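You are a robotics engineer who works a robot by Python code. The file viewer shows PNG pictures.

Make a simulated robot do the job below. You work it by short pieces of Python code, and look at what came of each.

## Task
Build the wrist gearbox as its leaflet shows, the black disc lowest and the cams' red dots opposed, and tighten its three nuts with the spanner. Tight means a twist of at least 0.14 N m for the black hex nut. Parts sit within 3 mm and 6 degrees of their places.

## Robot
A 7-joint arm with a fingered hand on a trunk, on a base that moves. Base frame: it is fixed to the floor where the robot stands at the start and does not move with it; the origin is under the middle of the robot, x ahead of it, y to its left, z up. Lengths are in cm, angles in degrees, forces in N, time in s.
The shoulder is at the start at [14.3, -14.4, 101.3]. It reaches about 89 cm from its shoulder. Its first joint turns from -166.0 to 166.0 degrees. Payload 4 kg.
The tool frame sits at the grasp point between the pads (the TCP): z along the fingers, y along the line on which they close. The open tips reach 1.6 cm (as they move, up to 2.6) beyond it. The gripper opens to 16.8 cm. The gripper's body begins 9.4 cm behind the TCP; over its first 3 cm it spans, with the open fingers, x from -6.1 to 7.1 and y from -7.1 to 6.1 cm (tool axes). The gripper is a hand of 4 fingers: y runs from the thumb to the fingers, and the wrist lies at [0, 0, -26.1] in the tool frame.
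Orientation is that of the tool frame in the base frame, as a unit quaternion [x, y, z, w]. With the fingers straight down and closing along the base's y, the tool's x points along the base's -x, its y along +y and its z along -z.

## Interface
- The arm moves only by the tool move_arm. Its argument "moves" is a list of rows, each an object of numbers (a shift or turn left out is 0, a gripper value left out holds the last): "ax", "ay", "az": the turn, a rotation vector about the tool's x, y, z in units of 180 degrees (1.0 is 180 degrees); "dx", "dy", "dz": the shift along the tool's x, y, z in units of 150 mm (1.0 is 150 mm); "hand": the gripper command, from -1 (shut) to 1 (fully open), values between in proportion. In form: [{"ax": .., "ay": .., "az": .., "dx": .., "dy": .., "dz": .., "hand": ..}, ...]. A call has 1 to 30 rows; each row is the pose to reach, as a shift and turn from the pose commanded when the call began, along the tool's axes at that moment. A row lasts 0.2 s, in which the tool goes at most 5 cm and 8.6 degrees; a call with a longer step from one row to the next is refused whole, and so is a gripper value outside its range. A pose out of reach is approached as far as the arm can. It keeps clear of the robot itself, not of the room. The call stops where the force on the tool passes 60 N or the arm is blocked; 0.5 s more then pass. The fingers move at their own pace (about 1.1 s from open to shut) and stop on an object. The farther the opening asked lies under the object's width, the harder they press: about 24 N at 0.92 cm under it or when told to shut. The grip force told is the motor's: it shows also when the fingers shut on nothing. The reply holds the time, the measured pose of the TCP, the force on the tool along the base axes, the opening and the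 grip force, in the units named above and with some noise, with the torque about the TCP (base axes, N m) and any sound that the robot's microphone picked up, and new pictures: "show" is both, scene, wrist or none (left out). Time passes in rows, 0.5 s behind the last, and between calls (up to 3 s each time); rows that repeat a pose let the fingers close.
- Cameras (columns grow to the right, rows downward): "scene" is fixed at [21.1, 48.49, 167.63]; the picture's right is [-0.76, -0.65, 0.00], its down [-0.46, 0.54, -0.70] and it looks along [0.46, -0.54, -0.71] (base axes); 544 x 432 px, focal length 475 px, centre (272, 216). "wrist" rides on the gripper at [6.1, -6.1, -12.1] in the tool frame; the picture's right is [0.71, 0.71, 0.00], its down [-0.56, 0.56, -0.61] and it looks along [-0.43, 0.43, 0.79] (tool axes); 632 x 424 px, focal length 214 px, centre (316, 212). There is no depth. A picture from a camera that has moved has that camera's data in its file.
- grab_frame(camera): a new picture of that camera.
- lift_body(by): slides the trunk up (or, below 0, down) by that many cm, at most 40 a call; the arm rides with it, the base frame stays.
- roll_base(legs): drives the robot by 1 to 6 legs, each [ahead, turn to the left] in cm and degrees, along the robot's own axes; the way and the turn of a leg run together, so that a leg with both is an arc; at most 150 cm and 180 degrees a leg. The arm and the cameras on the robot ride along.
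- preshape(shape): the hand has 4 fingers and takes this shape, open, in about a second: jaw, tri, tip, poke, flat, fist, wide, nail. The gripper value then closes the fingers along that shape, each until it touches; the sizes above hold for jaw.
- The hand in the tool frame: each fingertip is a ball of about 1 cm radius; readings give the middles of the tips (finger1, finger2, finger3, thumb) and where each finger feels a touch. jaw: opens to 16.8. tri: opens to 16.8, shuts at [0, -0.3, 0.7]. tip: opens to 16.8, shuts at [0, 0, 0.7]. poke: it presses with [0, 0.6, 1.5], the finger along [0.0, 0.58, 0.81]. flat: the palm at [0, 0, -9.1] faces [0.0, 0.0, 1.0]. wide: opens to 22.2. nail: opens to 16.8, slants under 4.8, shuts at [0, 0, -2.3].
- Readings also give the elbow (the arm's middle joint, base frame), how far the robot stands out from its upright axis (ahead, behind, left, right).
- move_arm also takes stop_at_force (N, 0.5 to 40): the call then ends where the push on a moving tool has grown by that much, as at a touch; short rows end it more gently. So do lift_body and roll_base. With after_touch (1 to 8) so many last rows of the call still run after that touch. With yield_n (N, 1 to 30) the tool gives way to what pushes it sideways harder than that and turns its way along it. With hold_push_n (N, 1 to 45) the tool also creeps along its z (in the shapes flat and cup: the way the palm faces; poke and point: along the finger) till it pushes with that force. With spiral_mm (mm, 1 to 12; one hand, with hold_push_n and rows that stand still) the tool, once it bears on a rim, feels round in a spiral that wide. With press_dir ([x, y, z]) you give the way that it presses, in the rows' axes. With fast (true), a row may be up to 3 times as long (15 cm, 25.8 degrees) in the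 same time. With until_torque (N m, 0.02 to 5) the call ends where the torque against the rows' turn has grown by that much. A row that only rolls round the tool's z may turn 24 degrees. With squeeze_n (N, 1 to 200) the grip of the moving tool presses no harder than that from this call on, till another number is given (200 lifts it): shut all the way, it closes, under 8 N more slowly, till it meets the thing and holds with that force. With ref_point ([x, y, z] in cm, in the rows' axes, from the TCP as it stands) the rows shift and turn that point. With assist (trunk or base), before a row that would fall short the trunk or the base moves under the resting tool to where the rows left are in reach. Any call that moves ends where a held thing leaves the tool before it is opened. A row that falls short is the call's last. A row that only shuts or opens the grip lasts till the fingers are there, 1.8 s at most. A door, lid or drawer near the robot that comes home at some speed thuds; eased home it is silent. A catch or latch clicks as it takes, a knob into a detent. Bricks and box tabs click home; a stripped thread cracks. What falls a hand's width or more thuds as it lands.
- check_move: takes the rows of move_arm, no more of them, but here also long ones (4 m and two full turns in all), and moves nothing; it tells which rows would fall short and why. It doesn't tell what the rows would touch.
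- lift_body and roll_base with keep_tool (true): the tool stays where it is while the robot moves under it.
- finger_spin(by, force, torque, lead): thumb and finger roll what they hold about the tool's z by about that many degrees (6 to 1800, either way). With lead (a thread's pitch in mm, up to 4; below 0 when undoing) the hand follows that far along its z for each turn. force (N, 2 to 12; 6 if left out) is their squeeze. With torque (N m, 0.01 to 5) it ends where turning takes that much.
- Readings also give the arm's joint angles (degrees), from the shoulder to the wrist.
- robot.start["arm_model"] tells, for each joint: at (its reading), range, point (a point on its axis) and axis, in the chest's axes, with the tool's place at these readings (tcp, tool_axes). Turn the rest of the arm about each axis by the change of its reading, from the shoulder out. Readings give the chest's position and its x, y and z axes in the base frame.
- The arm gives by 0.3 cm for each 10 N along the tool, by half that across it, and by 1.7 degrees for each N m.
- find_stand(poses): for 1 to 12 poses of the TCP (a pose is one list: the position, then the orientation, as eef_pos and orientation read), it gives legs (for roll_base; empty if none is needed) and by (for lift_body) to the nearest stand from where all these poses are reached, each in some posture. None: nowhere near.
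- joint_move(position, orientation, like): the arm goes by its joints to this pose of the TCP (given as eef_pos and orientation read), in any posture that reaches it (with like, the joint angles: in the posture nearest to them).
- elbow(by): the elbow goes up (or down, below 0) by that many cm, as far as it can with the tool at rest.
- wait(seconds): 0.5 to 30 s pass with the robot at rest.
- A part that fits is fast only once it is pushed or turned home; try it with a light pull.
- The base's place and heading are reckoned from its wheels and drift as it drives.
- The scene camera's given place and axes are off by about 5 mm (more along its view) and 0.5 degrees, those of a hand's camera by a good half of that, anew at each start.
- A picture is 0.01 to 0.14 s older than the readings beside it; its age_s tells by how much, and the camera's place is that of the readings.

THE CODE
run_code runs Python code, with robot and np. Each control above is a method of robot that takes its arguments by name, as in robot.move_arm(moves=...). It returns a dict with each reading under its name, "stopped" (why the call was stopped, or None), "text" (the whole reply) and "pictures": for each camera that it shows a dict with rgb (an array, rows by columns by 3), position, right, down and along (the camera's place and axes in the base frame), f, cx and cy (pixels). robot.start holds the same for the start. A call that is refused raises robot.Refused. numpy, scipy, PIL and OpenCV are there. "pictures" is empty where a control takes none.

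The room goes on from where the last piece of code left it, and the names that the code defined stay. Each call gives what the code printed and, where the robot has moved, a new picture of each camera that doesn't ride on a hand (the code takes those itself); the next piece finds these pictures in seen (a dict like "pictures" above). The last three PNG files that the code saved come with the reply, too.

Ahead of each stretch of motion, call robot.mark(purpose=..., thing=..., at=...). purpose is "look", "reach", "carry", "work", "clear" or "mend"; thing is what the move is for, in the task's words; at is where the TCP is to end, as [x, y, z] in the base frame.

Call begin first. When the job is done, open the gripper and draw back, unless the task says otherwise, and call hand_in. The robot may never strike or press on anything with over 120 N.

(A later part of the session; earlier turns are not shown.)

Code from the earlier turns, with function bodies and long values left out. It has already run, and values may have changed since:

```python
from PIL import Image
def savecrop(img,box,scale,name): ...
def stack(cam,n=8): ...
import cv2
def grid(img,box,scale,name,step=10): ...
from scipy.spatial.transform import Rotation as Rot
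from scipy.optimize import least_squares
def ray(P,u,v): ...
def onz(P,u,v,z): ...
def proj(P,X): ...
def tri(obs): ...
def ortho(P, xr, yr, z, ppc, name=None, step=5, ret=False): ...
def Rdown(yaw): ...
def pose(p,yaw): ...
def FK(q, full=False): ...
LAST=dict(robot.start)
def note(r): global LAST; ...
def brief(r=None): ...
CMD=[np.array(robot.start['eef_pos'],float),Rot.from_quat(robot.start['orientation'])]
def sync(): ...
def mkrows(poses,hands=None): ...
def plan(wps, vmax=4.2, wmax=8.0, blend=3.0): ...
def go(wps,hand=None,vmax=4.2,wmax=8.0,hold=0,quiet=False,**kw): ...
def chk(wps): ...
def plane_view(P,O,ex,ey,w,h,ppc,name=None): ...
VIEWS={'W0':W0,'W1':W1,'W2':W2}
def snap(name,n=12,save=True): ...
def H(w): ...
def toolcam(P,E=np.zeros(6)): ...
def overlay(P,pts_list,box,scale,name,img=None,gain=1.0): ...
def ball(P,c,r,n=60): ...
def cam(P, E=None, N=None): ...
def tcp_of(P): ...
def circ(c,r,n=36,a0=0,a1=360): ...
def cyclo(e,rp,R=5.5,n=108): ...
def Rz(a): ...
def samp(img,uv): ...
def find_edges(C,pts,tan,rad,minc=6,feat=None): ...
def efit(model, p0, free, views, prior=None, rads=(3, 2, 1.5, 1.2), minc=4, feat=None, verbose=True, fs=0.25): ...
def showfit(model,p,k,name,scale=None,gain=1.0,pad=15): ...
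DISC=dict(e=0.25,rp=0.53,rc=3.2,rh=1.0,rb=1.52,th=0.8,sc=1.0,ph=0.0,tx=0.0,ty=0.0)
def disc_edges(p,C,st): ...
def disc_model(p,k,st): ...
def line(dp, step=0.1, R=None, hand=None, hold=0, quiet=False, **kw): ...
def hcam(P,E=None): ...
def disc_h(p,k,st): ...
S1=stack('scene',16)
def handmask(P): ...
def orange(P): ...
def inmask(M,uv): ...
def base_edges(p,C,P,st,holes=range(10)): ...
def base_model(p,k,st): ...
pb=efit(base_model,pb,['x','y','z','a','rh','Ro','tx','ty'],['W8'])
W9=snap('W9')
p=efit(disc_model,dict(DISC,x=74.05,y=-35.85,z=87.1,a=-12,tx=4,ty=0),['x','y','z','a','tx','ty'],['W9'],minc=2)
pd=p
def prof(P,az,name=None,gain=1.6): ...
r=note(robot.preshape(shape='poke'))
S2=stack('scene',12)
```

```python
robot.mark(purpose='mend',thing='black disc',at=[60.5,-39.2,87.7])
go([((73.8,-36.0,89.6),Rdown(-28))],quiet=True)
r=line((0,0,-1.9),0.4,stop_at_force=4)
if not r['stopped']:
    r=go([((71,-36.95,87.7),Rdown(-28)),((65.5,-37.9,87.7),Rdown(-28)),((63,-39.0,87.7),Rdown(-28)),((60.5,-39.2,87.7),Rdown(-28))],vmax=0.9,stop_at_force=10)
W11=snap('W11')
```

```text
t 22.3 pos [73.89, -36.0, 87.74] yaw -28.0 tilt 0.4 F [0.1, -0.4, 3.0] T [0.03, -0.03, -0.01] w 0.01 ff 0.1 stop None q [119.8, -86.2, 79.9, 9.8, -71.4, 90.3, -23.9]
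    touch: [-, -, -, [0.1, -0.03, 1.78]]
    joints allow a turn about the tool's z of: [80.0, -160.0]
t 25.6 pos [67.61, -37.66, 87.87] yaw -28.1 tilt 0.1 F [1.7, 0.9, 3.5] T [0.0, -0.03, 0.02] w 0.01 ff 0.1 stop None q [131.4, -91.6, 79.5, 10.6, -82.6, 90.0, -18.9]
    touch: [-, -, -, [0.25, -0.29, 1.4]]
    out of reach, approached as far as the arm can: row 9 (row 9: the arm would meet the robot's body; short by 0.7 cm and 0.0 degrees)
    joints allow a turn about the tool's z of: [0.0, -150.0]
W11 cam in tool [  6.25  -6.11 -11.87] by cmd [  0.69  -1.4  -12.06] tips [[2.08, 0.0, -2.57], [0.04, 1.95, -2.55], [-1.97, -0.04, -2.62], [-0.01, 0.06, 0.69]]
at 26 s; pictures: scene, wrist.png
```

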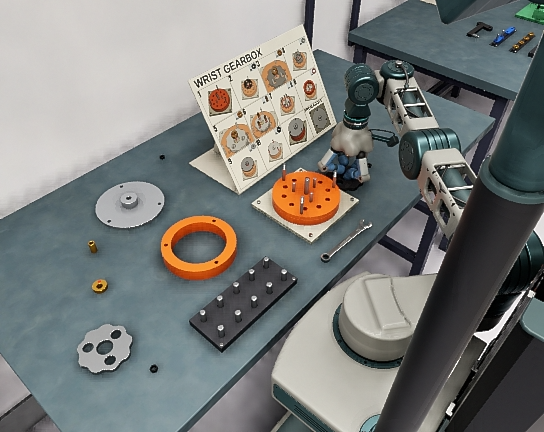

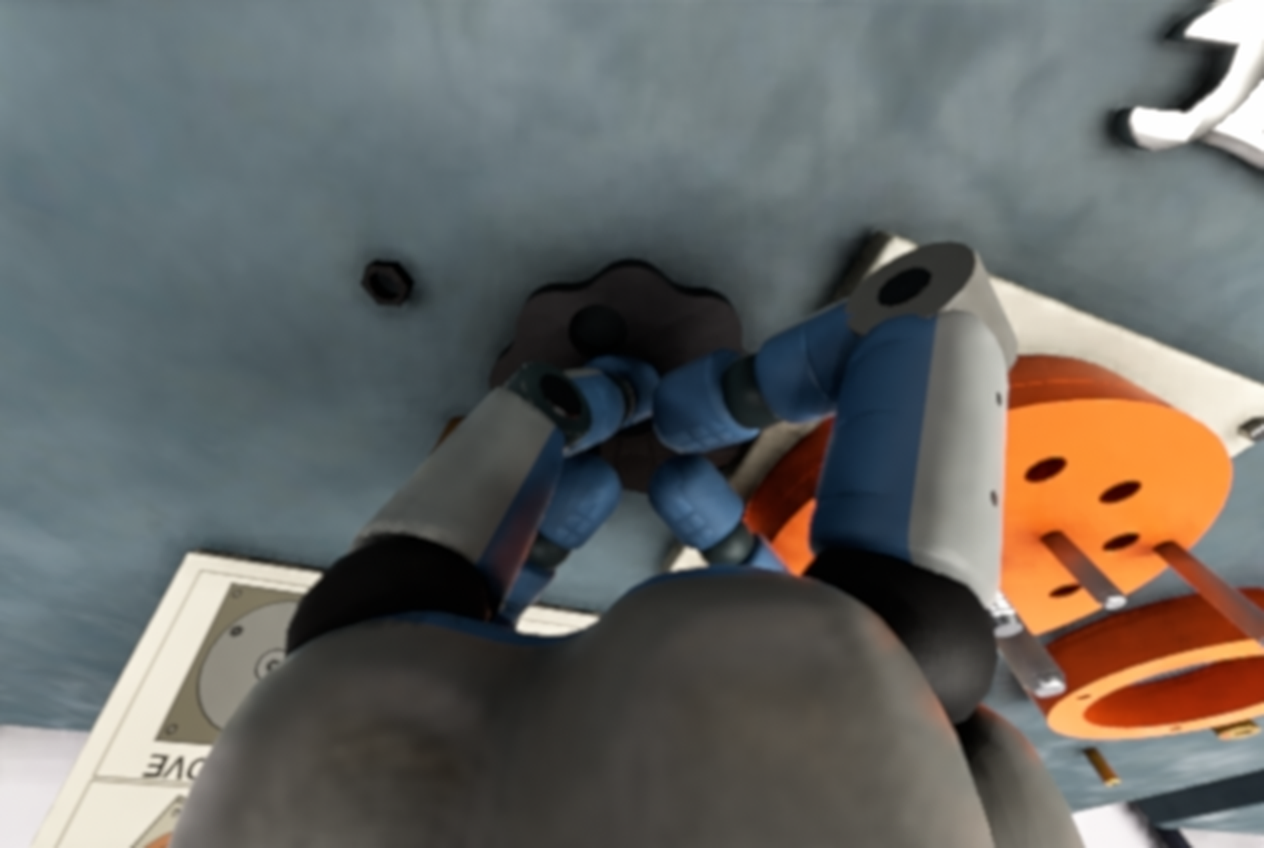

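```python
sync()
def chest():
    return np.array(LAST['chest position'],float),np.array(LAST['chest axes'],float).T
def FKw(q):
    c,Rc=chest(); P,Rt,pts=FK(q,True); return c+Rc@P,Rc@Rt,c+pts@Rc.T
def IKA(p,R,j1,q0=None):
    # posture with a given first joint, started with the wrist straight
    c,Rc=chest(); sh=c+Rc@np.array([6+16.6*np.cos(np.radians(j1)),-16.6*np.sin(np.radians(j1)),0])
    w=np.asarray(p)-26.1*R.as_matrix()[:,2]; d=w-sh; az=np.degrees(np.arctan2(d[1],d[0])); yaw=R.as_euler('zyx',degrees=True)
    Rm=R.as_matrix(); yaw=np.degrees(np.arctan2(-Rm[0,1],Rm[1,1]))
    L=min(np.linalg.norm(d),55.0); el=np.degrees(np.arctan2(d[2],np.hypot(d[0],d[1])))
    A=np.degrees(np.arccos((26.46**2+L**2-28.9**2)/(2*26.46*L))); B=np.degrees(np.arccos((26.46**2+28.9**2-L**2)/(2*26.46*28.9)))
    j3=90-7.7-(el+A); j4=180-B+7.7+7.2
    j7=(-90+az-yaw+180)%360-180
    x0=np.array([-az-j1,j3,j4,0,180-j3-j4,j7]) if q0 is None else np.array(q0[1:],float)
    def f(x):
        P,Rt,_=FKw([j1,*x]); return np.concatenate([P-p,np.degrees(Rot.from_matrix(Rt@Rm.T).as_rotvec())*0.3,[0.002*x[3]]])
    s=least_squares(f,x0); return np.array([j1,*s.x]),np.linalg.norm(s.fun)
q=LAST['joint angles']; print('fk check',FKw(q)[0],LAST['eef_pos'])
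def IKloc(p,R,q0):
    Rm=R.as_matrix()
    def f(x):
        P,Rt,_=FKw(x); return np.concatenate([P-p,np.degrees(Rot.from_matrix(Rt@Rm.T).as_rotvec())*0.3,0.003*(x-q0)])
    return least_squares(f,q0).x
pU=np.array([67.6,-37.7,99]); qU=IKloc(pU,Rdown(-28),np.array(q)); print(qU)
for j1 in (50,65,80,95,110):
    qa,e=IKA(pU,Rdown(-28),j1); path=[FKw(qU+(qa-qU)*t) for t in np.linspace(0,1,11)]
    dv=np.array([a[0]-pU for a in path]); tl_=max(np.degrees(np.arccos(-a[1][2,2])) for a in path)
    print(j1,qa,round(e,3),'mid dev',dv[5],'min z',dv[:,2].min().round(1),'tilt',round(tl_,1))
def disc_part(keep):
    def m(p,k,st):
        C=cam(VIEWS[k]); pts,tan,ok,st=disc_edges(p,C,st); return C,pts,tan,keep(proj(C,pts)),st
    return m
p=efit(disc_part(lambda uv:(uv[:,1]<176)&(uv[:,0]<372)),dict(DISC,x=68,y=-37.5,z=86.8,a=-27),['x','y','a'],['W11'],minc=2,rads=(8,5,3,2,1.5))
showfit(disc_model,p,'W11','a.png',gain=2)
```

```text
fk check [ 67.44 -37.67  87.75] [67.61, -37.66, 87.87]
[122.24 -82.47  54.13  35.86 -78.44  89.99 -23.16]
code26:29: RuntimeWarning: invalid value encountered in arccos
  dv=np.array([a[0]-pU for a in path]); tl_=max(np.degrees(np.arccos(-a[1][2,2])) for a in path)
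50 [  50.      0.75    3.77  113.39   -0.01   62.85 -112.59] 0.0 mid dev [ 5.28 -2.16  2.65] min z -0.0 tilt 9.0
65 [  65.    -21.69    5.39  111.43   -0.01   63.18 -105.14] 0.0 mid dev [ 4.76 -0.08  2.49] min z -0.0 tilt 8.9
80 [ 80.   -42.8   10.14 105.44  -0.01  64.42 -99.03] 0.0 mid dev [4.32 1.48 2.07] min z -0.0 tilt 8.5
95 [ 95.   -61.87  17.28  95.8   -0.02  66.93 -94.95] 0.0 mid dev [3.82 2.32 1.51] min z -0.0 tilt 7.7
110 [110.   -78.9   26.2   82.72  -0.02  71.08 -92.91] 0.0 mid dev [3.19 2.4  0.94] min z -0.0 tilt 6.3
x=68.077(0.005) y=-37.604(0.007) a=-25.191(0.140) | n [56] rms 0.24
at 26 s; pictures: a.png
```

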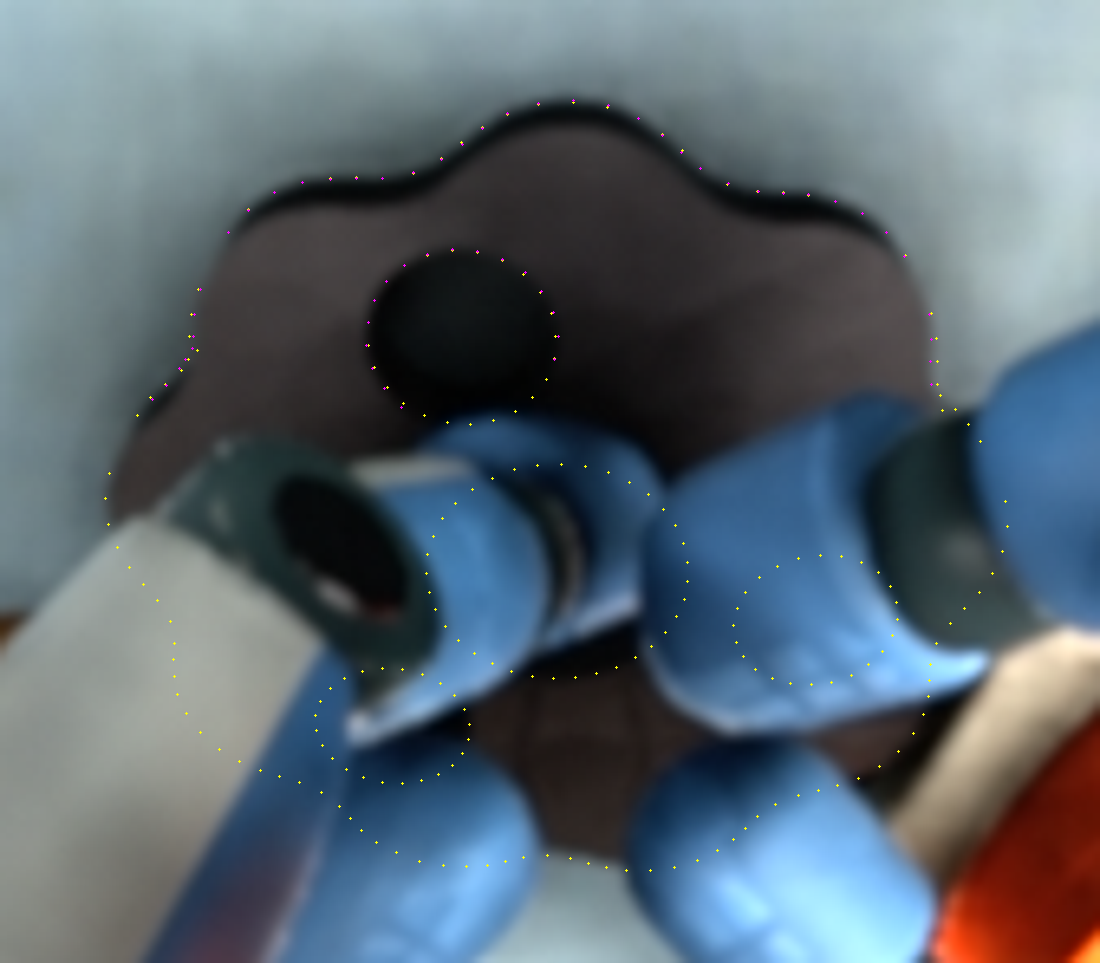

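```python
def short(r): return 'out of reach' in r['text'] or 'falls short' in r['text']
def go(wps,hand=None,vmax=4.2,wmax=8.0,hold=0,quiet=False,**kw):
    poses=plan(wps,vmax,wmax); poses+= [poses[-1]]*hold
    r=None
    while poses:
        k=len(poses) if len(poses)<=30 else min(30,(len(poses)+1)//2)
        part,poses=poses[:k],poses[k:]
        rows=mkrows(part,[hand]*len(part))
        r=note(robot.move_arm(moves=rows,**kw))
        if r['stopped'] or short(r):
            sync(); quiet=False; r['stopped']=r['stopped'] or 'short'; break
        CMD[0]=np.array(part[-1][0],float); CMD[1]=part[-1][1]
    if not quiet: brief(r)
    return r
def jmove(p,R,j1):
    qa,e=IKA(np.asarray(p,float),R,j1); assert e<0.1,(qa,e)
    r=note(robot.joint_move(position=list(map(float,p)),orientation=list(map(float,R.as_quat())),like=list(map(float,qa))))
    if r['stopped']: sync()
    else: CMD[0]=np.array(p,float); CMD[1]=R
    brief(r); return r
go([((67.9,-37.6,95),Rdown(-28))],quiet=True)
r=jmove((68.1,-37.7,94),Rdown(-28),62)
W12=snap('W12')
```

```text
t 29.8 pos [68.08, -37.72, 93.97] yaw -28.0 tilt 0.0 F [0.4, 0.3, 0.3] T [0.02, -0.04, 0.02] w 0.01 ff 0.0 stop None q [62.4, -18.3, 9.9, 116.5, 0.0, 53.6, -105.9]
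W12 cam in tool [  6.16  -5.96 -12.12] by cmd [  6.17  -5.99 -12.09] tips [[2.08, 0.0, -2.57], [0.02, 2.08, -2.57], [-1.97, -0.04, -2.62], [-0.01, 0.06, 0.69]]
at 30 s; pictures: scene, wrist.png
```

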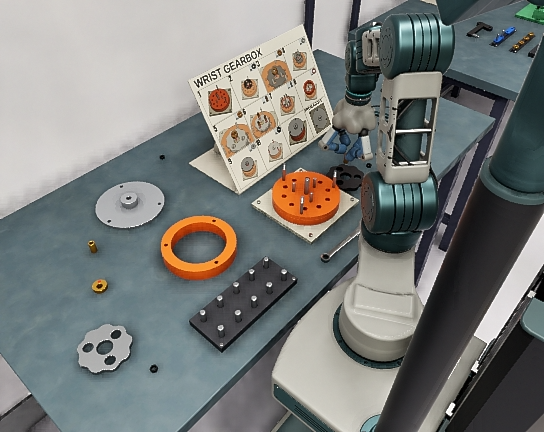

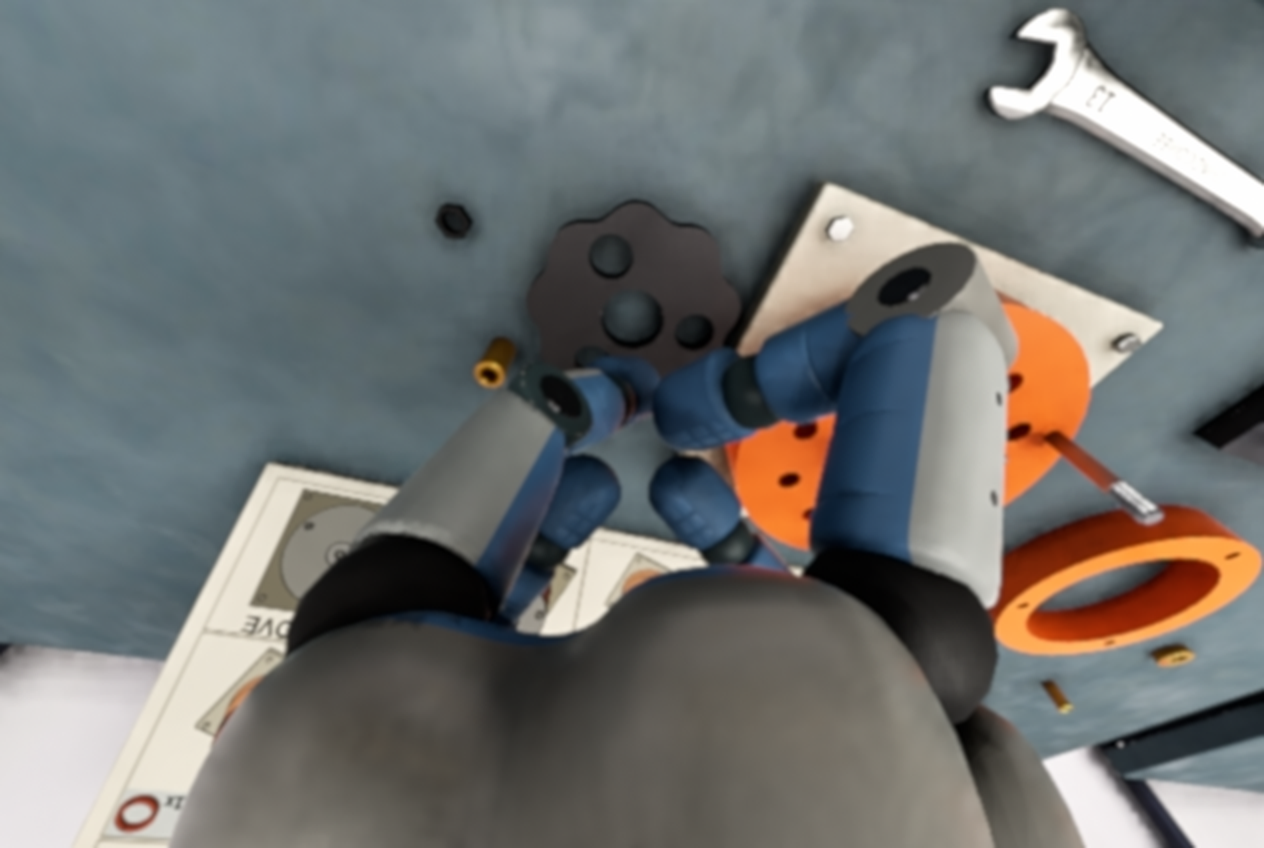

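```python
p=efit(disc_part(lambda uv:(uv[:,1]<174)&(uv[:,0]<372)),dict(DISC,x=68.1,y=-37.6,z=86.8,a=-25.2),['x','y','z','a'],['W12'],minc=2,rads=(5,3,2,1.5))
R=Rdown(-28); wp=[((p['x'],p['y'],87.9),R),((65.3,-38.1,87.9),R),((63,-39.0,87.9),R),((59.8,-39.3,87.9),R)]
c=chk(wp)
if 'every row' in c['text']:
    go([((p['x'],p['y'],88.9),R)],quiet=True)
    r=line((0,0,-1.0),0.35,stop_at_force=4)
    r=go(wp[1:],vmax=0.9,stop_at_force=10)
    if not r['stopped']:
        go([((60.3,-39.2,92.5),Rdown(-32))],quiet=True)
        r=note(robot.preshape(shape='jaw')); brief()
W13=snap('W13')
```

```text
x=68.091(0.007) y=-37.563(0.005) z=86.988(0.020) a=-25.004(0.104) | n [147] rms 0.23
every row is in reach
fingertips at the last pose, as now bent (base frame): [[57.9, -38.3, 90.5], [60.8, -37.4, 90.5], [61.6, -40.2, 90.5], [59.8, -39.3, 87.2]]
t 31.7 pos [68.19, -37.47, 87.89] yaw -28.0 tilt 0.1 F [0.6, 0.0, -0.5] T [0.0, 0.01, 0.01] w 0.01 ff 0.1 stop None q [62.2, -18.4, 17.5, 120.4, 0.1, 42.1, -105.7]
    joints allow a turn about the tool's z of: [300.0, -70.0]
t 35.7 pos [59.78, -39.22, 87.88] yaw -28.0 tilt 0.2 F [1.0, -0.3, -0.1] T [0.03, -0.02, 0.02] w 0.01 ff 0.0 stop None q [70.6, -17.5, 11.5, 129.4, 0.1, 39.1, -114.9]
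    touch: [-, -, -, [0.69, -0.59, 0.92]]
    joints allow a turn about the tool's z of: [310.0, -60.0]
t 37.9 pos [60.38, -39.21, 92.44] yaw -32.2 tilt 0.1 F [-0.8, -0.4, 0.2] T [0.01, 0.01, -0.03] w 16.62 ff 0.1 stop None q [69.4, -16.5, 5.0, 126.2, 0.2, 48.7, -110.7]
W13 cam in tool [  6.12  -6.12 -12.24] by cmd [  6.07  -6.04 -12.19] tips [[8.8, -0.04, 0.78], [0.0, 8.78, 0.76], [-8.81, 0.08, 0.79], [0.01, -9.1, 0.84]]
at 38 s; pictures: scene, wrist.png
```

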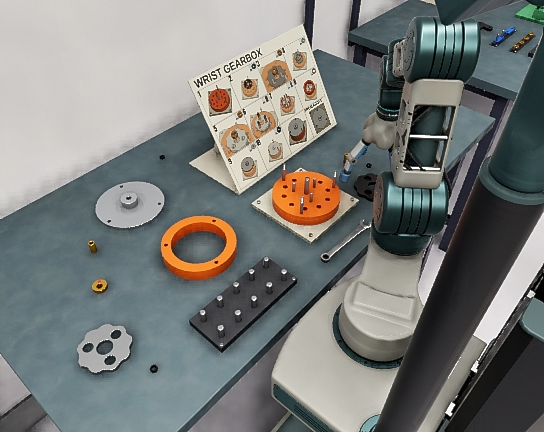

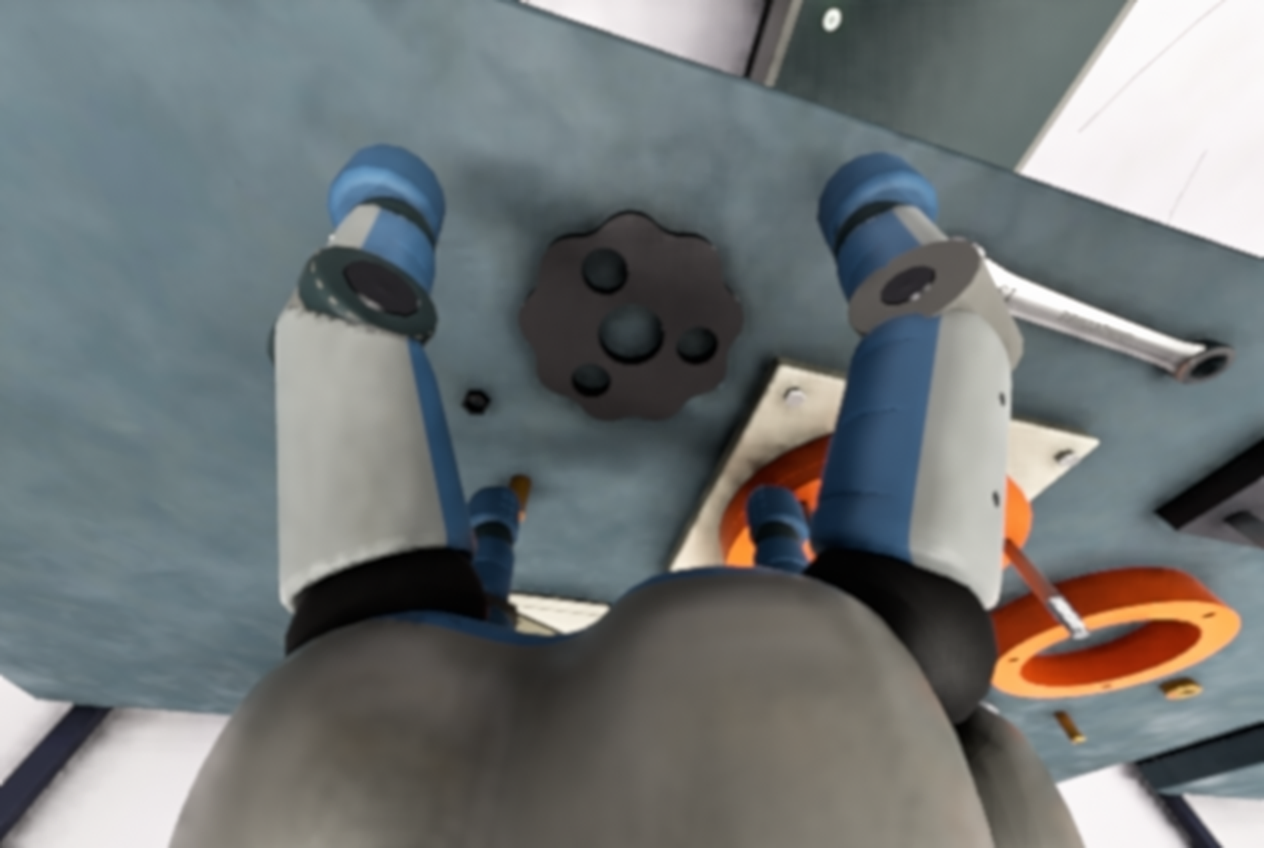

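```python
p=efit(disc_model,dict(DISC,x=60.3,y=-39.2,z=86.9,a=-25),['x','y','z','a'],['W13'],minc=2,rads=(6,4,3,2,1.5))
ph=efit(disc_h,dict(DISC,x=0,y=0,z=p['z']-92.45,a=p['a']+32),['x','y','z','a'],['W13'],minc=2,rads=(6,4,3,2,1.5))
def yaw_of(R): 
    M=R.as_matrix(); return np.degrees(np.arctan2(-M[0,1],M[1,1]))
def h2w(v): return CMD[0]+Rz(yaw_of(CMD[1]))@np.asarray(v,float)
c=h2w([ph['x'],ph['y'],ph['z']]); a=ph['a']+yaw_of(CMD[1]); print(c,a)
for rel in (15,45,75):
    print(rel,[(round((a+rel+90*k)%360),(c[:2]+6.6*np.array([np.cos(np.radians(a+rel+90*k)),np.sin(np.radians(a+rel+90*k))])).round(1).tolist()) for k in range(4)])
print('nut',onz(cam(W13),238.3,200.5,86.4),'plate corner',onz(cam(W13),389,179,86.9))
```

```text
x=60.501(0.006) y=-39.289(0.003) z=86.981(0.011) a=-26.635(0.075) | n [214] rms 0.18
x=0.104(0.005) y=0.044(0.004) z=-5.616(0.011) a=5.503(0.075) | n [214] rms 0.18
[ 60.41 -39.22  86.88] -26.497204993349424
15 [(349, [66.9, -40.5]), (79, [61.7, -32.8]), (169, [53.9, -37.9]), (259, [59.1, -45.7])]
45 [(19, [66.7, -37.1]), (109, [58.3, -33.0]), (199, [54.2, -41.3]), (289, [62.5, -45.5])]
75 [(49, [64.8, -34.3]), (139, [55.5, -34.8]), (229, [56.0, -44.2]), (319, [65.4, -43.6])]
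nut [ 66.24 -46.21  86.4 ] plate corner [ 60.13 -32.23  86.9 ]
at 38 s; pictures: none, as the robot has not moved
```

```python
robot.mark(purpose='reach',thing='black disc',at=[60.4,-39.4,87.6])
go([((60.42,-39.42,91),Rdown(-41.5))],hand=H(11.0),hold=1,quiet=True)
go([((60.42,-39.42,87.9),Rdown(-41.5))])
def still(hands,**kw):
    rows=[({} if h is None else {'hand':float(h)}) for h in hands]
    for r_ in rows: r_.setdefault('dx',0.0)
    r=note(robot.move_arm(moves=rows,**kw)); brief(r); return r
def inhand(name,p0,free=('x','y','z','a','tx','ty'),n=8):
    P=stack('wrist',n); VIEWS[name]=P; P['rd']={k:v for k,v in LAST.items() if k!='pictures'}; P['cmd']=(CMD[0].copy(),CMD[1])
    p=efit(disc_h,p0,['x','y','z','a'],[name],minc=2,rads=(5,3,2),verbose=False)
    return efit(disc_h,p,list(free),[name],minc=2,rads=(2,1.5,1.2))
r=still([None]*3,hold_push_n=8); print(r['fingertips'])
p=inhand('W14',dict(DISC,x=-0.14,y=0.14,z=-0.7,a=15))
r=still([-1]*3,hold_push_n=8,squeeze_n=7); print(r['fingertips'])
p=inhand('W15',p)
sync()
```

```text
t 40.1 pos [60.48, -39.47, 87.87] yaw -41.3 tilt 0.1 F [-0.4, -1.9, 0.0] T [-0.02, -0.02, 0.0] w 11.0 ff 0.1 stop None q [68.0, -14.2, 12.1, 128.7, 0.1, 39.2, -102.5]
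    joints allow a turn about the tool's z of: [290.0, -80.0]
t 40.9 pos [60.36, -39.62, 87.64] yaw -41.3 tilt 0.0 F [0.6, -0.1, 7.5] T [0.05, -0.05, 0.0] w 10.97 ff 0.0 stop None q [68.1, -14.1, 12.6, 128.5, -0.1, 38.8, -102.5]
    mean force: [-0.24, 0.15, 5.3]
    touch: [[7.02, 0.0, 1.76], [0.1, 6.84, 1.71], [-6.9, 0.01, 1.71], [0.1, -6.89, 1.69]]
    joints allow a turn about the tool's z of: [290.0, -80.0]
[[6.5, -0.03, 0.67], [-0.01, 6.45, 0.72], [-6.42, -0.06, 0.75], [-0.02, -6.4, 0.62]]
x=-0.091(0.004) y=0.215(0.004) z=-0.778(0.009) a=14.601(0.074) tx=-0.075(0.135) ty=-0.400(0.104) | n [202] rms 0.18
t 42.0 pos [60.37, -39.65, 87.67] yaw -41.3 tilt 0.2 F [-0.5, -0.1, 9.2] T [-0.09, 0.13, -0.05] w 9.63 ff 3.9 stop None q [67.9, -14.2, 12.5, 128.6, 0.3, 38.8, -102.5]
    mean force: [-0.04, 0.2, 8.37]
    touch: [[5.42, 0.02, 1.03], [0.01, 6.01, 1.48], [-5.05, 0.15, 0.9], [0.11, -5.98, 1.49]]
    joints allow a turn about the tool's z of: [290.0, -80.0]
[[5.8, -0.07, 0.63], [-0.04, 5.82, 0.53], [-5.83, 0.04, 0.67], [0.06, -5.65, 0.6]]
x=-0.121(0.005) y=0.240(0.004) z=-0.807(0.010) a=14.610(0.076) tx=0.009(0.139) ty=-0.134(0.110) | n [197] rms 0.20
at 42 s; pictures: scene
```

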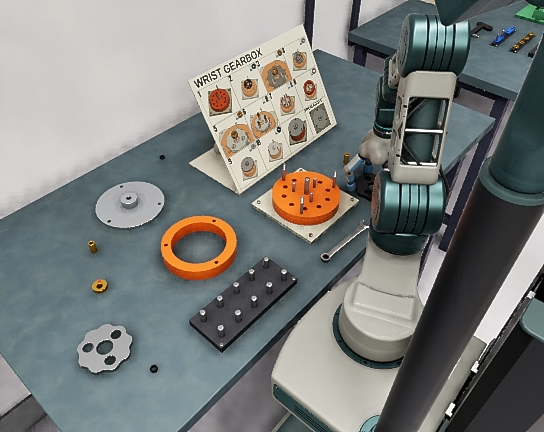

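```python
r=still([-1]*2,hold_push_n=4,squeeze_n=7); print(r['fingertips'])
p=inhand('W16',p); sync()
robot.mark(purpose='carry',thing='black disc',at=[70.1,-22.7,91.4])
r=line((0,0,0.8),0.4); print(r['fingertips'])
p=inhand('W17',p)
r=note(robot.wait(seconds=0.8)); brief(); print(r['fingertips'])
p=inhand('W18',p)
```

```text
t 42.6 pos [60.35, -39.65, 87.67] yaw -41.3 tilt 0.2 F [0.8, -1.2, 5.1] T [-0.03, 0.04, 0.0] w 9.39 ff 6.6 stop None q [68.0, -14.2, 12.4, 128.7, 0.2, 38.7, -102.5]
    mean force: [0.02, -0.77, 6.93]
    touch: [[5.25, -0.1, 1.03], [-0.2, 5.25, 0.88], [-5.24, -0.01, 0.97], [-0.09, -5.22, 0.87]]
    joints allow a turn about the tool's z of: [290.0, -80.0]
[[5.69, -0.01, 0.55], [0.02, 5.63, 0.63], [-5.7, -0.02, 0.64], [0.06, -5.58, 0.75]]
x=-0.105(0.005) y=0.247(0.004) z=-0.801(0.010) a=14.625(0.077) tx=-0.004(0.140) ty=-0.102(0.111) | n [198] rms 0.21
t 43.4 pos [60.3, -39.36, 88.21] yaw -41.3 tilt 0.1 F [-0.4, 0.8, -3.9] T [0.0, 0.03, -0.03] w 9.4 ff 7.2 stop None q [68.1, -14.1, 11.4, 128.7, 0.1, 39.9, -102.6]
    touch: [[4.97, -0.16, 0.75], [-0.3, 4.99, 0.67], [-5.0, 0.03, 0.66], [-0.05, -4.91, 0.66]]
    joints allow a turn about the tool's z of: [290.0, -80.0]
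[[5.69, -0.01, 0.55], [0.02, 5.63, 0.63], [-5.7, -0.02, 0.64], [0.06, -5.58, 0.75]]
x=-0.107(0.005) y=0.238(0.005) z=-0.837(0.010) a=14.568(0.079) tx=0.017(0.134) ty=-0.067(0.114) | n [199] rms 0.22
t 44.2 pos [60.33, -39.38, 88.18] yaw -41.3 tilt 0.1 F [0.8, 0.8, -4.6] T [0.0, 0.06, -0.01] w 9.4 ff 6.8 stop None q [68.1, -14.1, 11.5, 128.6, 0.1, 39.9, -102.6]
    mean force: [0.11, 0.13, -4.46]
    touch: [[4.97, -0.25, 0.73], [-0.29, 5.05, 0.68], [-5.02, 0.01, 0.8], [0.02, -4.93, 0.74]]
[[5.69, -0.01, 0.55], [0.02, 5.63, 0.63], [-5.7, -0.02, 0.64], [0.06, -5.58, 0.75]]
x=-0.108(0.005) y=0.238(0.005) z=-0.836(0.010) a=14.567(0.077) tx=0.038(0.135) ty=-0.106(0.114) | n [202] rms 0.22
at 44 s; pictures: scene
```

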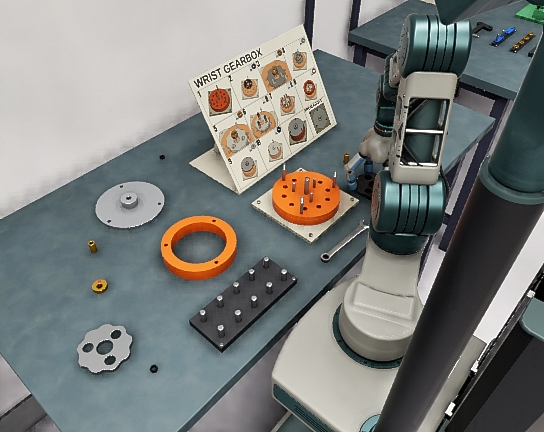

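```python
r=still([-1]*3,squeeze_n=20); print(r['fingertips'])
p=inhand('W19',p)
```

```text
t 45.4 pos [60.24, -39.49, 88.52] yaw -41.2 tilt 0.1 F [-1.4, 2.7, 2.8] T [-0.02, -0.05, -0.01] w 7.95 ff 19.9 stop None q [68.1, -14.1, 11.2, 128.4, -0.1, 40.4, -102.6]
    mean force: [-0.05, 0.07, -2.98]
    touch: [[4.94, -0.49, 1.66], [-0.51, 4.73, 1.59], [-5.14, -0.41, 1.61], [-0.26, -5.22, 1.57]]
    joints allow a turn about the tool's z of: [290.0, -80.0]
[[4.57, -0.03, 0.64], [-0.06, 4.53, 0.5], [-4.73, 0.01, 0.54], [0.01, -4.8, 0.56]]
x=-0.041(0.009) y=0.028(0.007) z=-0.678(0.019) a=13.606(0.136) tx=-1.339(0.246) ty=0.305(0.206) | n [88] rms 0.35
at 45 s; pictures: scene
```

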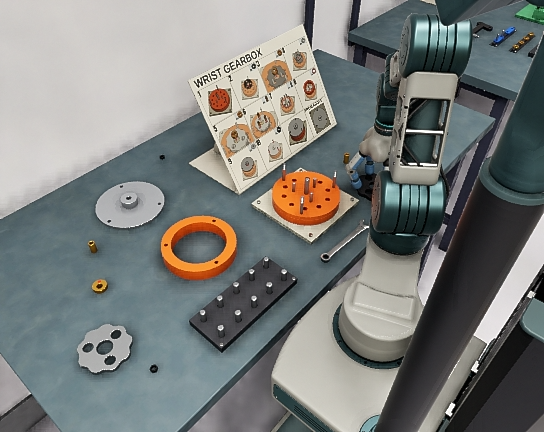

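```python
W20=snap('W20')
p=efit(disc_h,dict(DISC,x=-0.1,y=0.2,z=-1.7,a=14.5),['x','y','z','a'],['W20'],minc=2,rads=(6,4,3,2,1.5))
showfit(disc_h,p,'W20','a.png',gain=2)
overlay(VIEWS['W18'],[],(200,90,440,280),5,'b.png',gain=1.8);
```

```text
W20 cam in tool [  6.19  -6.09 -11.84] by cmd [  6.35  -6.12 -11.87] tips [[4.57, -0.03, 0.64], [-0.06, 4.53, 0.5], [-4.73, 0.01, 0.54], [0.01, -4.8, 0.56]]
x=0.049(0.004) y=-0.009(0.004) z=-1.572(0.009) a=13.233(0.074) | n [179] rms 0.23
at 45 s; pictures: wrist.png, a.png, b.png
```

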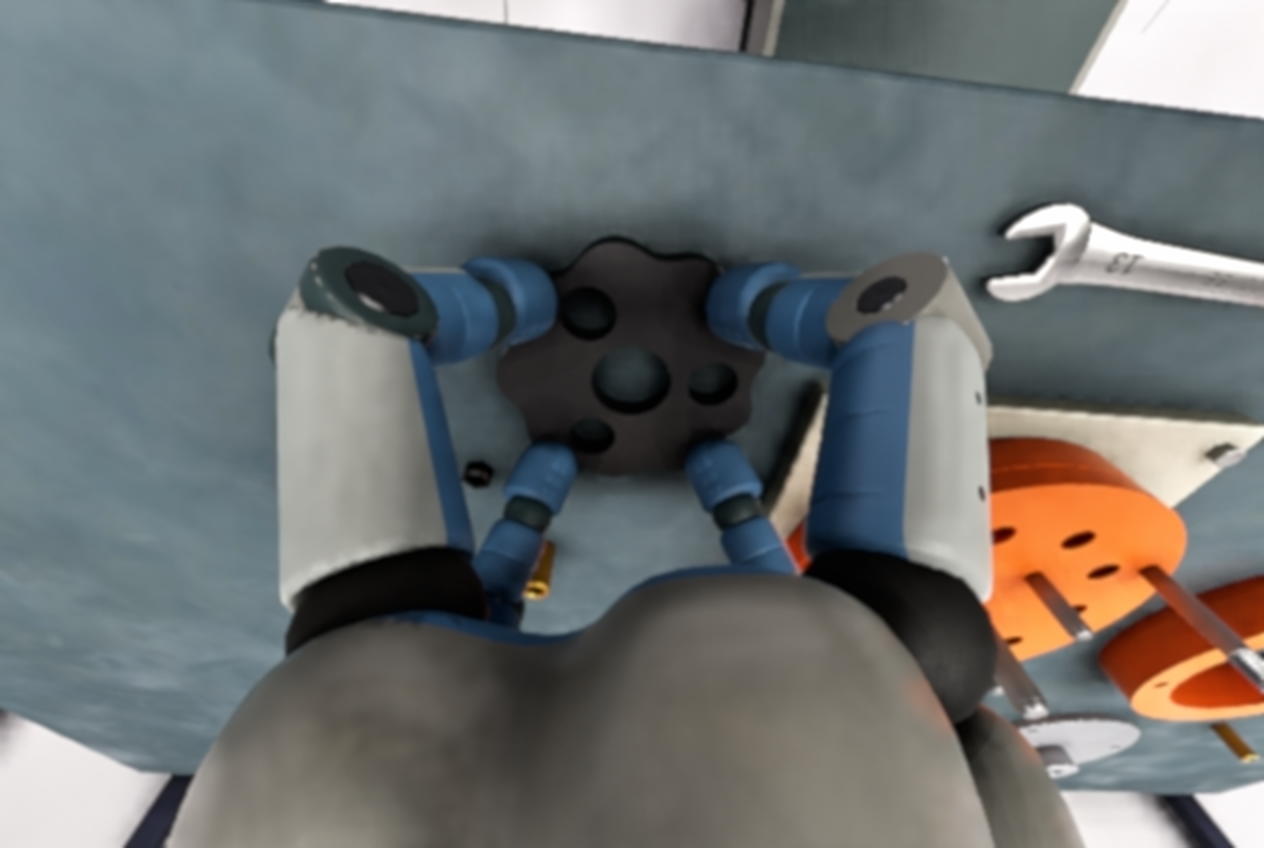

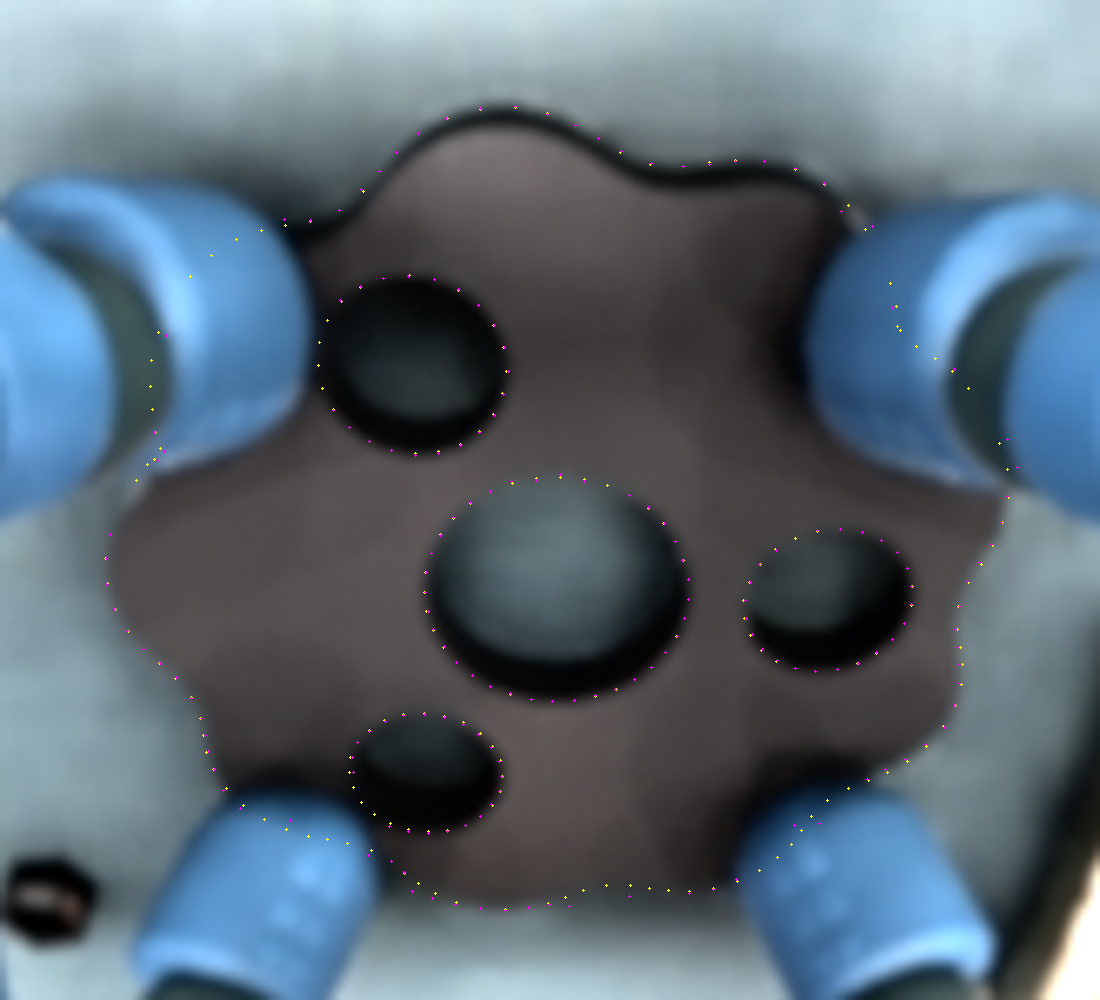

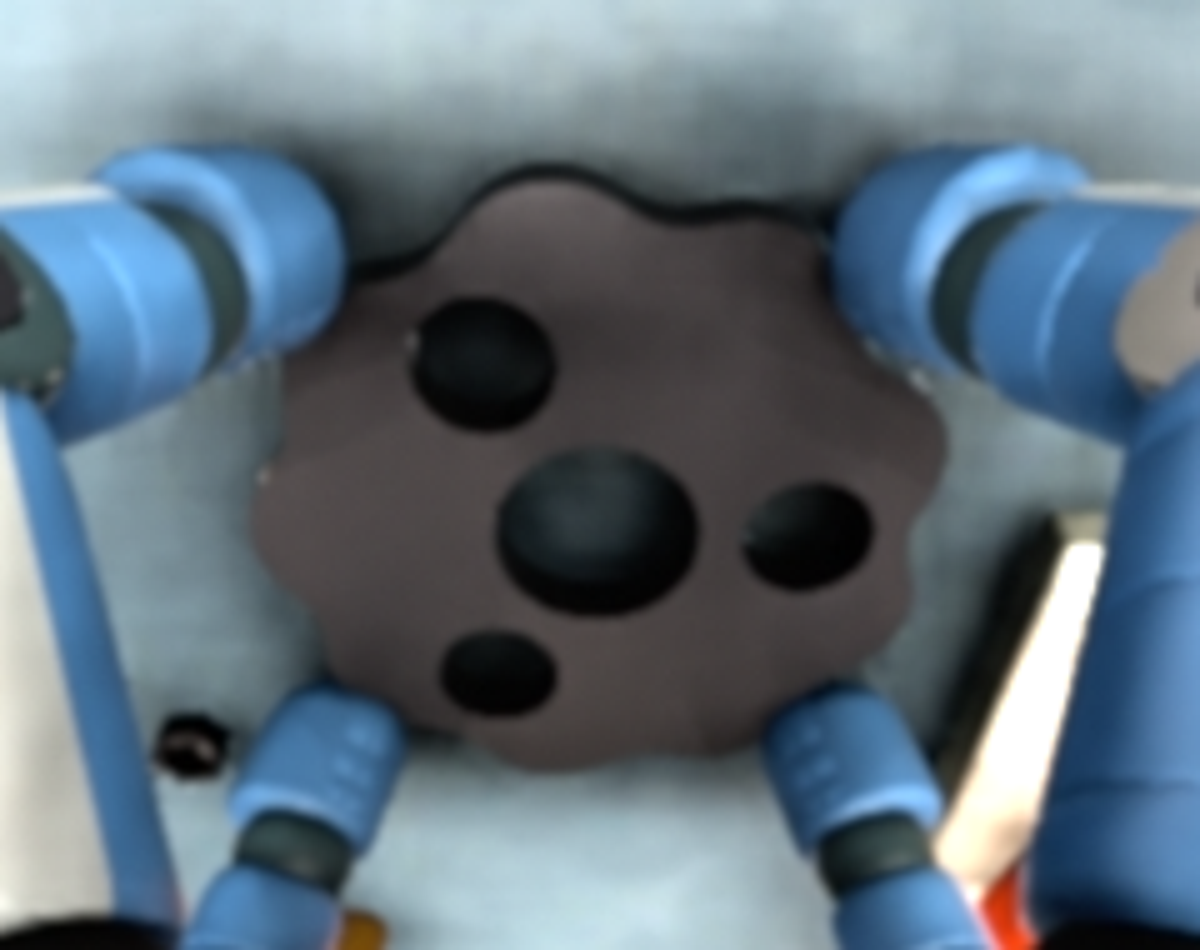

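```python
sync(); c=h2w([p['x'],p['y'],p['z']]); a=p['a']+yaw_of(CMD[1]); print(c,a)
yw=a-15; off=Rz(yw)@np.array([-0.14,0.14,0]); tgt=c-off
robot.mark(purpose='mend',thing='black disc',at=[float(tgt[0]),float(tgt[1]),87.6])
r=still([H(10.9)]*2,squeeze_n=6)
go([((tgt[0],tgt[1],87.85),Rdown(yw))],hand=H(10.9))
r=still([None]*3+[-1]*6,hold_push_n=6,squeeze_n=6); print(r['fingertips'])
p=inhand('W21',dict(DISC,x=-0.12,y=0.2,z=-0.8,a=15)); sync()
robot.mark(purpose='carry',thing='black disc',at=[70.1,-22.7,91.4])
r=go([(CMD[0]+[0,0,1.6],CMD[1])],vmax=0.5); print(r['fingertips'])
p=inhand('W22',p)
```

```text
[ 60.27 -39.53  86.95] -27.98634382195809
t 46.6 pos [60.26, -39.43, 88.26] yaw -41.2 tilt 0.2 F [-0.3, 0.2, -0.6] T [-0.01, 0.01, -0.04] w 10.98 ff 0.1 stop None q [68.1, -14.1, 11.3, 128.6, 0.1, 40.1, -102.6]
    mean force: [-0.21, 0.49, 1.57]
    joints allow a turn about the tool's z of: [290.0, -80.0]
t 47.2 pos [60.41, -39.7, 87.63] yaw -43.3 tilt 0.1 F [-0.4, 0.0, -1.3] T [-0.02, 0.0, -0.02] w 10.9 ff 0.1 stop None q [67.8, -13.5, 12.7, 128.1, 0.1, 39.1, -100.8]
    joints allow a turn about the tool's z of: [290.0, -80.0]
t 49.3 pos [60.38, -39.69, 87.6] yaw -43.3 tilt 0.1 F [0.2, -0.2, 5.3] T [0.1, 0.02, 0.03] w 9.48 ff 6.4 stop None q [67.8, -13.5, 12.8, 128.2, 0.0, 38.9, -100.9]
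    mean force: [0.03, -0.02, 5.74]
    touch: [[5.49, -0.19, 1.09], [-0.23, 5.11, 0.79], [-5.3, -0.01, 1.13], [-0.02, -5.18, 0.71]]
    joints allow a turn about the tool's z of: [290.0, -80.0]
[[5.63, -0.05, 0.65], [0.03, 5.58, 0.56], [-5.62, 0.0, 0.59], [0.11, -5.65, 0.63]]
x=-0.182(0.005) y=0.153(0.004) z=-0.781(0.010) a=15.137(0.076) tx=-0.012(0.132) ty=-0.119(0.108) | n [198] rms 0.18
t 50.6 pos [60.34, -39.68, 89.09] yaw -43.3 tilt 0.1 F [-0.2, 0.4, -4.6] T [-0.02, -0.02, 0.0] w 9.47 ff 5.6 stop None q [67.7, -13.5, 10.5, 127.6, 0.1, 41.8, -100.9]
    touch: [[5.04, -0.27, 0.72], [-0.16, 4.94, 0.59], [-4.91, 0.01, 0.59], [0.01, -4.97, 0.69]]
    joints allow a turn about the tool's z of: [290.0, -80.0]
[[5.63, -0.05, 0.65], [0.03, 5.58, 0.56], [-5.62, 0.0, 0.59], [0.11, -5.65, 0.63]]
x=-0.182(0.006) y=0.155(0.005) z=-0.824(0.011) a=15.172(0.079) tx=-0.406(0.125) ty=-0.181(0.108) | n [198] rms 0.22
at 51 s; pictures: scene
```

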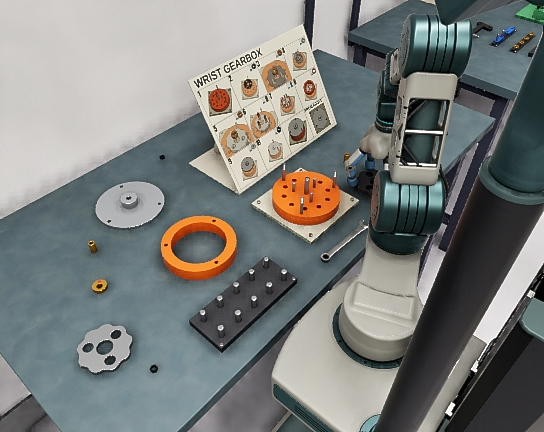

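```python
def plan(wps,vmax=4.2,wmax=8.0,ease=1):
    P=[CMD[0]]+[np.asarray(w[0],float) for w in wps]; Rs=[CMD[1]]+[w[1] for w in wps]
    seg=[max(np.linalg.norm(P[i+1]-P[i])/vmax,np.degrees((Rs[i].inv()*Rs[i+1]).magnitude())/wmax,1e-3) for i in range(len(wps))]
    T=np.concatenate([[0],np.cumsum(seg)]); L=T[-1]
    def at(t):
        t=min(max(t,0),L); i=min(np.searchsorted(T,t,side='right')-1,len(seg)-1); f=(t-T[i])/seg[i]
        return P[i]+f*(P[i+1]-P[i]), Rs[i]*Rot.from_rotvec((Rs[i].inv()*Rs[i+1]).as_rotvec()*f)
    m=int(np.ceil(L-1e-6))
    if L<0.3: return [at(L)]
    # even steps, then a moving mean over ease+1 rows: eases in and out and rounds the corners
    base=[at(L*k/m) for k in range(m+1)]; out=[]
    for k in range(1,m+ease+1):
        idx=[min(max(k-j,0),m) for j in range(ease+1)]; Rr=base[idx[0]][1]
        out.append((np.mean([base[i][0] for i in idx],0),Rr*Rot.from_rotvec(np.mean([(Rr.inv()*base[i][1]).as_rotvec() for i in idx],0))))
    return out
def go(wps,hand=None,vmax=4.2,wmax=8.0,hold=0,quiet=False,ease=1,**kw):
    poses=plan(wps,vmax,wmax,ease); poses+= [poses[-1]]*hold
    r=None
    while poses:
        k=len(poses) if len(poses)<=30 else min(30,(len(poses)+1)//2)
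        part,poses=poses[:k],poses[k:]
        rows=mkrows(part,[hand]*len(part))
        r=note(robot.move_arm(moves=rows,**kw))
        if r['stopped'] or short(r):
            sync(); quiet=False; r['stopped']=r['stopped'] or 'short'; break
        CMD[0]=np.array(part[-1][0],float); CMD[1]=part[-1][1]
    if not quiet: brief(r)
    return r
r=go([((60.6,-39.3,92.5),Rdown(-8))],vmax=0.8,wmax=4,ease=3)
p=inhand('W23',p)
pb=efit(base_model,dict(pb,x=70.08,y=-22.75,z=89.65,tx=0,ty=0),['x','y','z','a'],['W23'],rads=(5,3,2,1.5,1.2))
savecrop(VIEWS['W23']['rgb'],(0,0,632,424),2,'wrist.png')
```

```text
t 53.3 pos [60.65, -39.43, 92.43] yaw -8.1 tilt 0.2 F [-0.5, 0.0, -4.0] T [-0.04, 0.0, -0.01] w 9.44 ff 6.2 stop None q [72.1, -21.1, 6.1, 125.0, 0.3, 48.7, -133.0]
    touch: [[4.95, -0.27, 0.69], [-0.21, 4.85, 0.77], [-4.87, -0.01, 0.72], [-0.05, -5.06, 0.67]]
    joints allow a turn about the tool's z of: [330.0, -40.0]
x=-0.167(0.005) y=0.173(0.005) z=-0.912(0.010) a=15.068(0.084) tx=-0.455(0.144) ty=-0.437(0.116) | n [197] rms 0.23
x=69.675(0.069) y=-22.963(0.065) z=90.089(0.068) a=-89.304(0.336) | n [34] rms 0.22
at 53 s; pictures: scene, wrist.png
```

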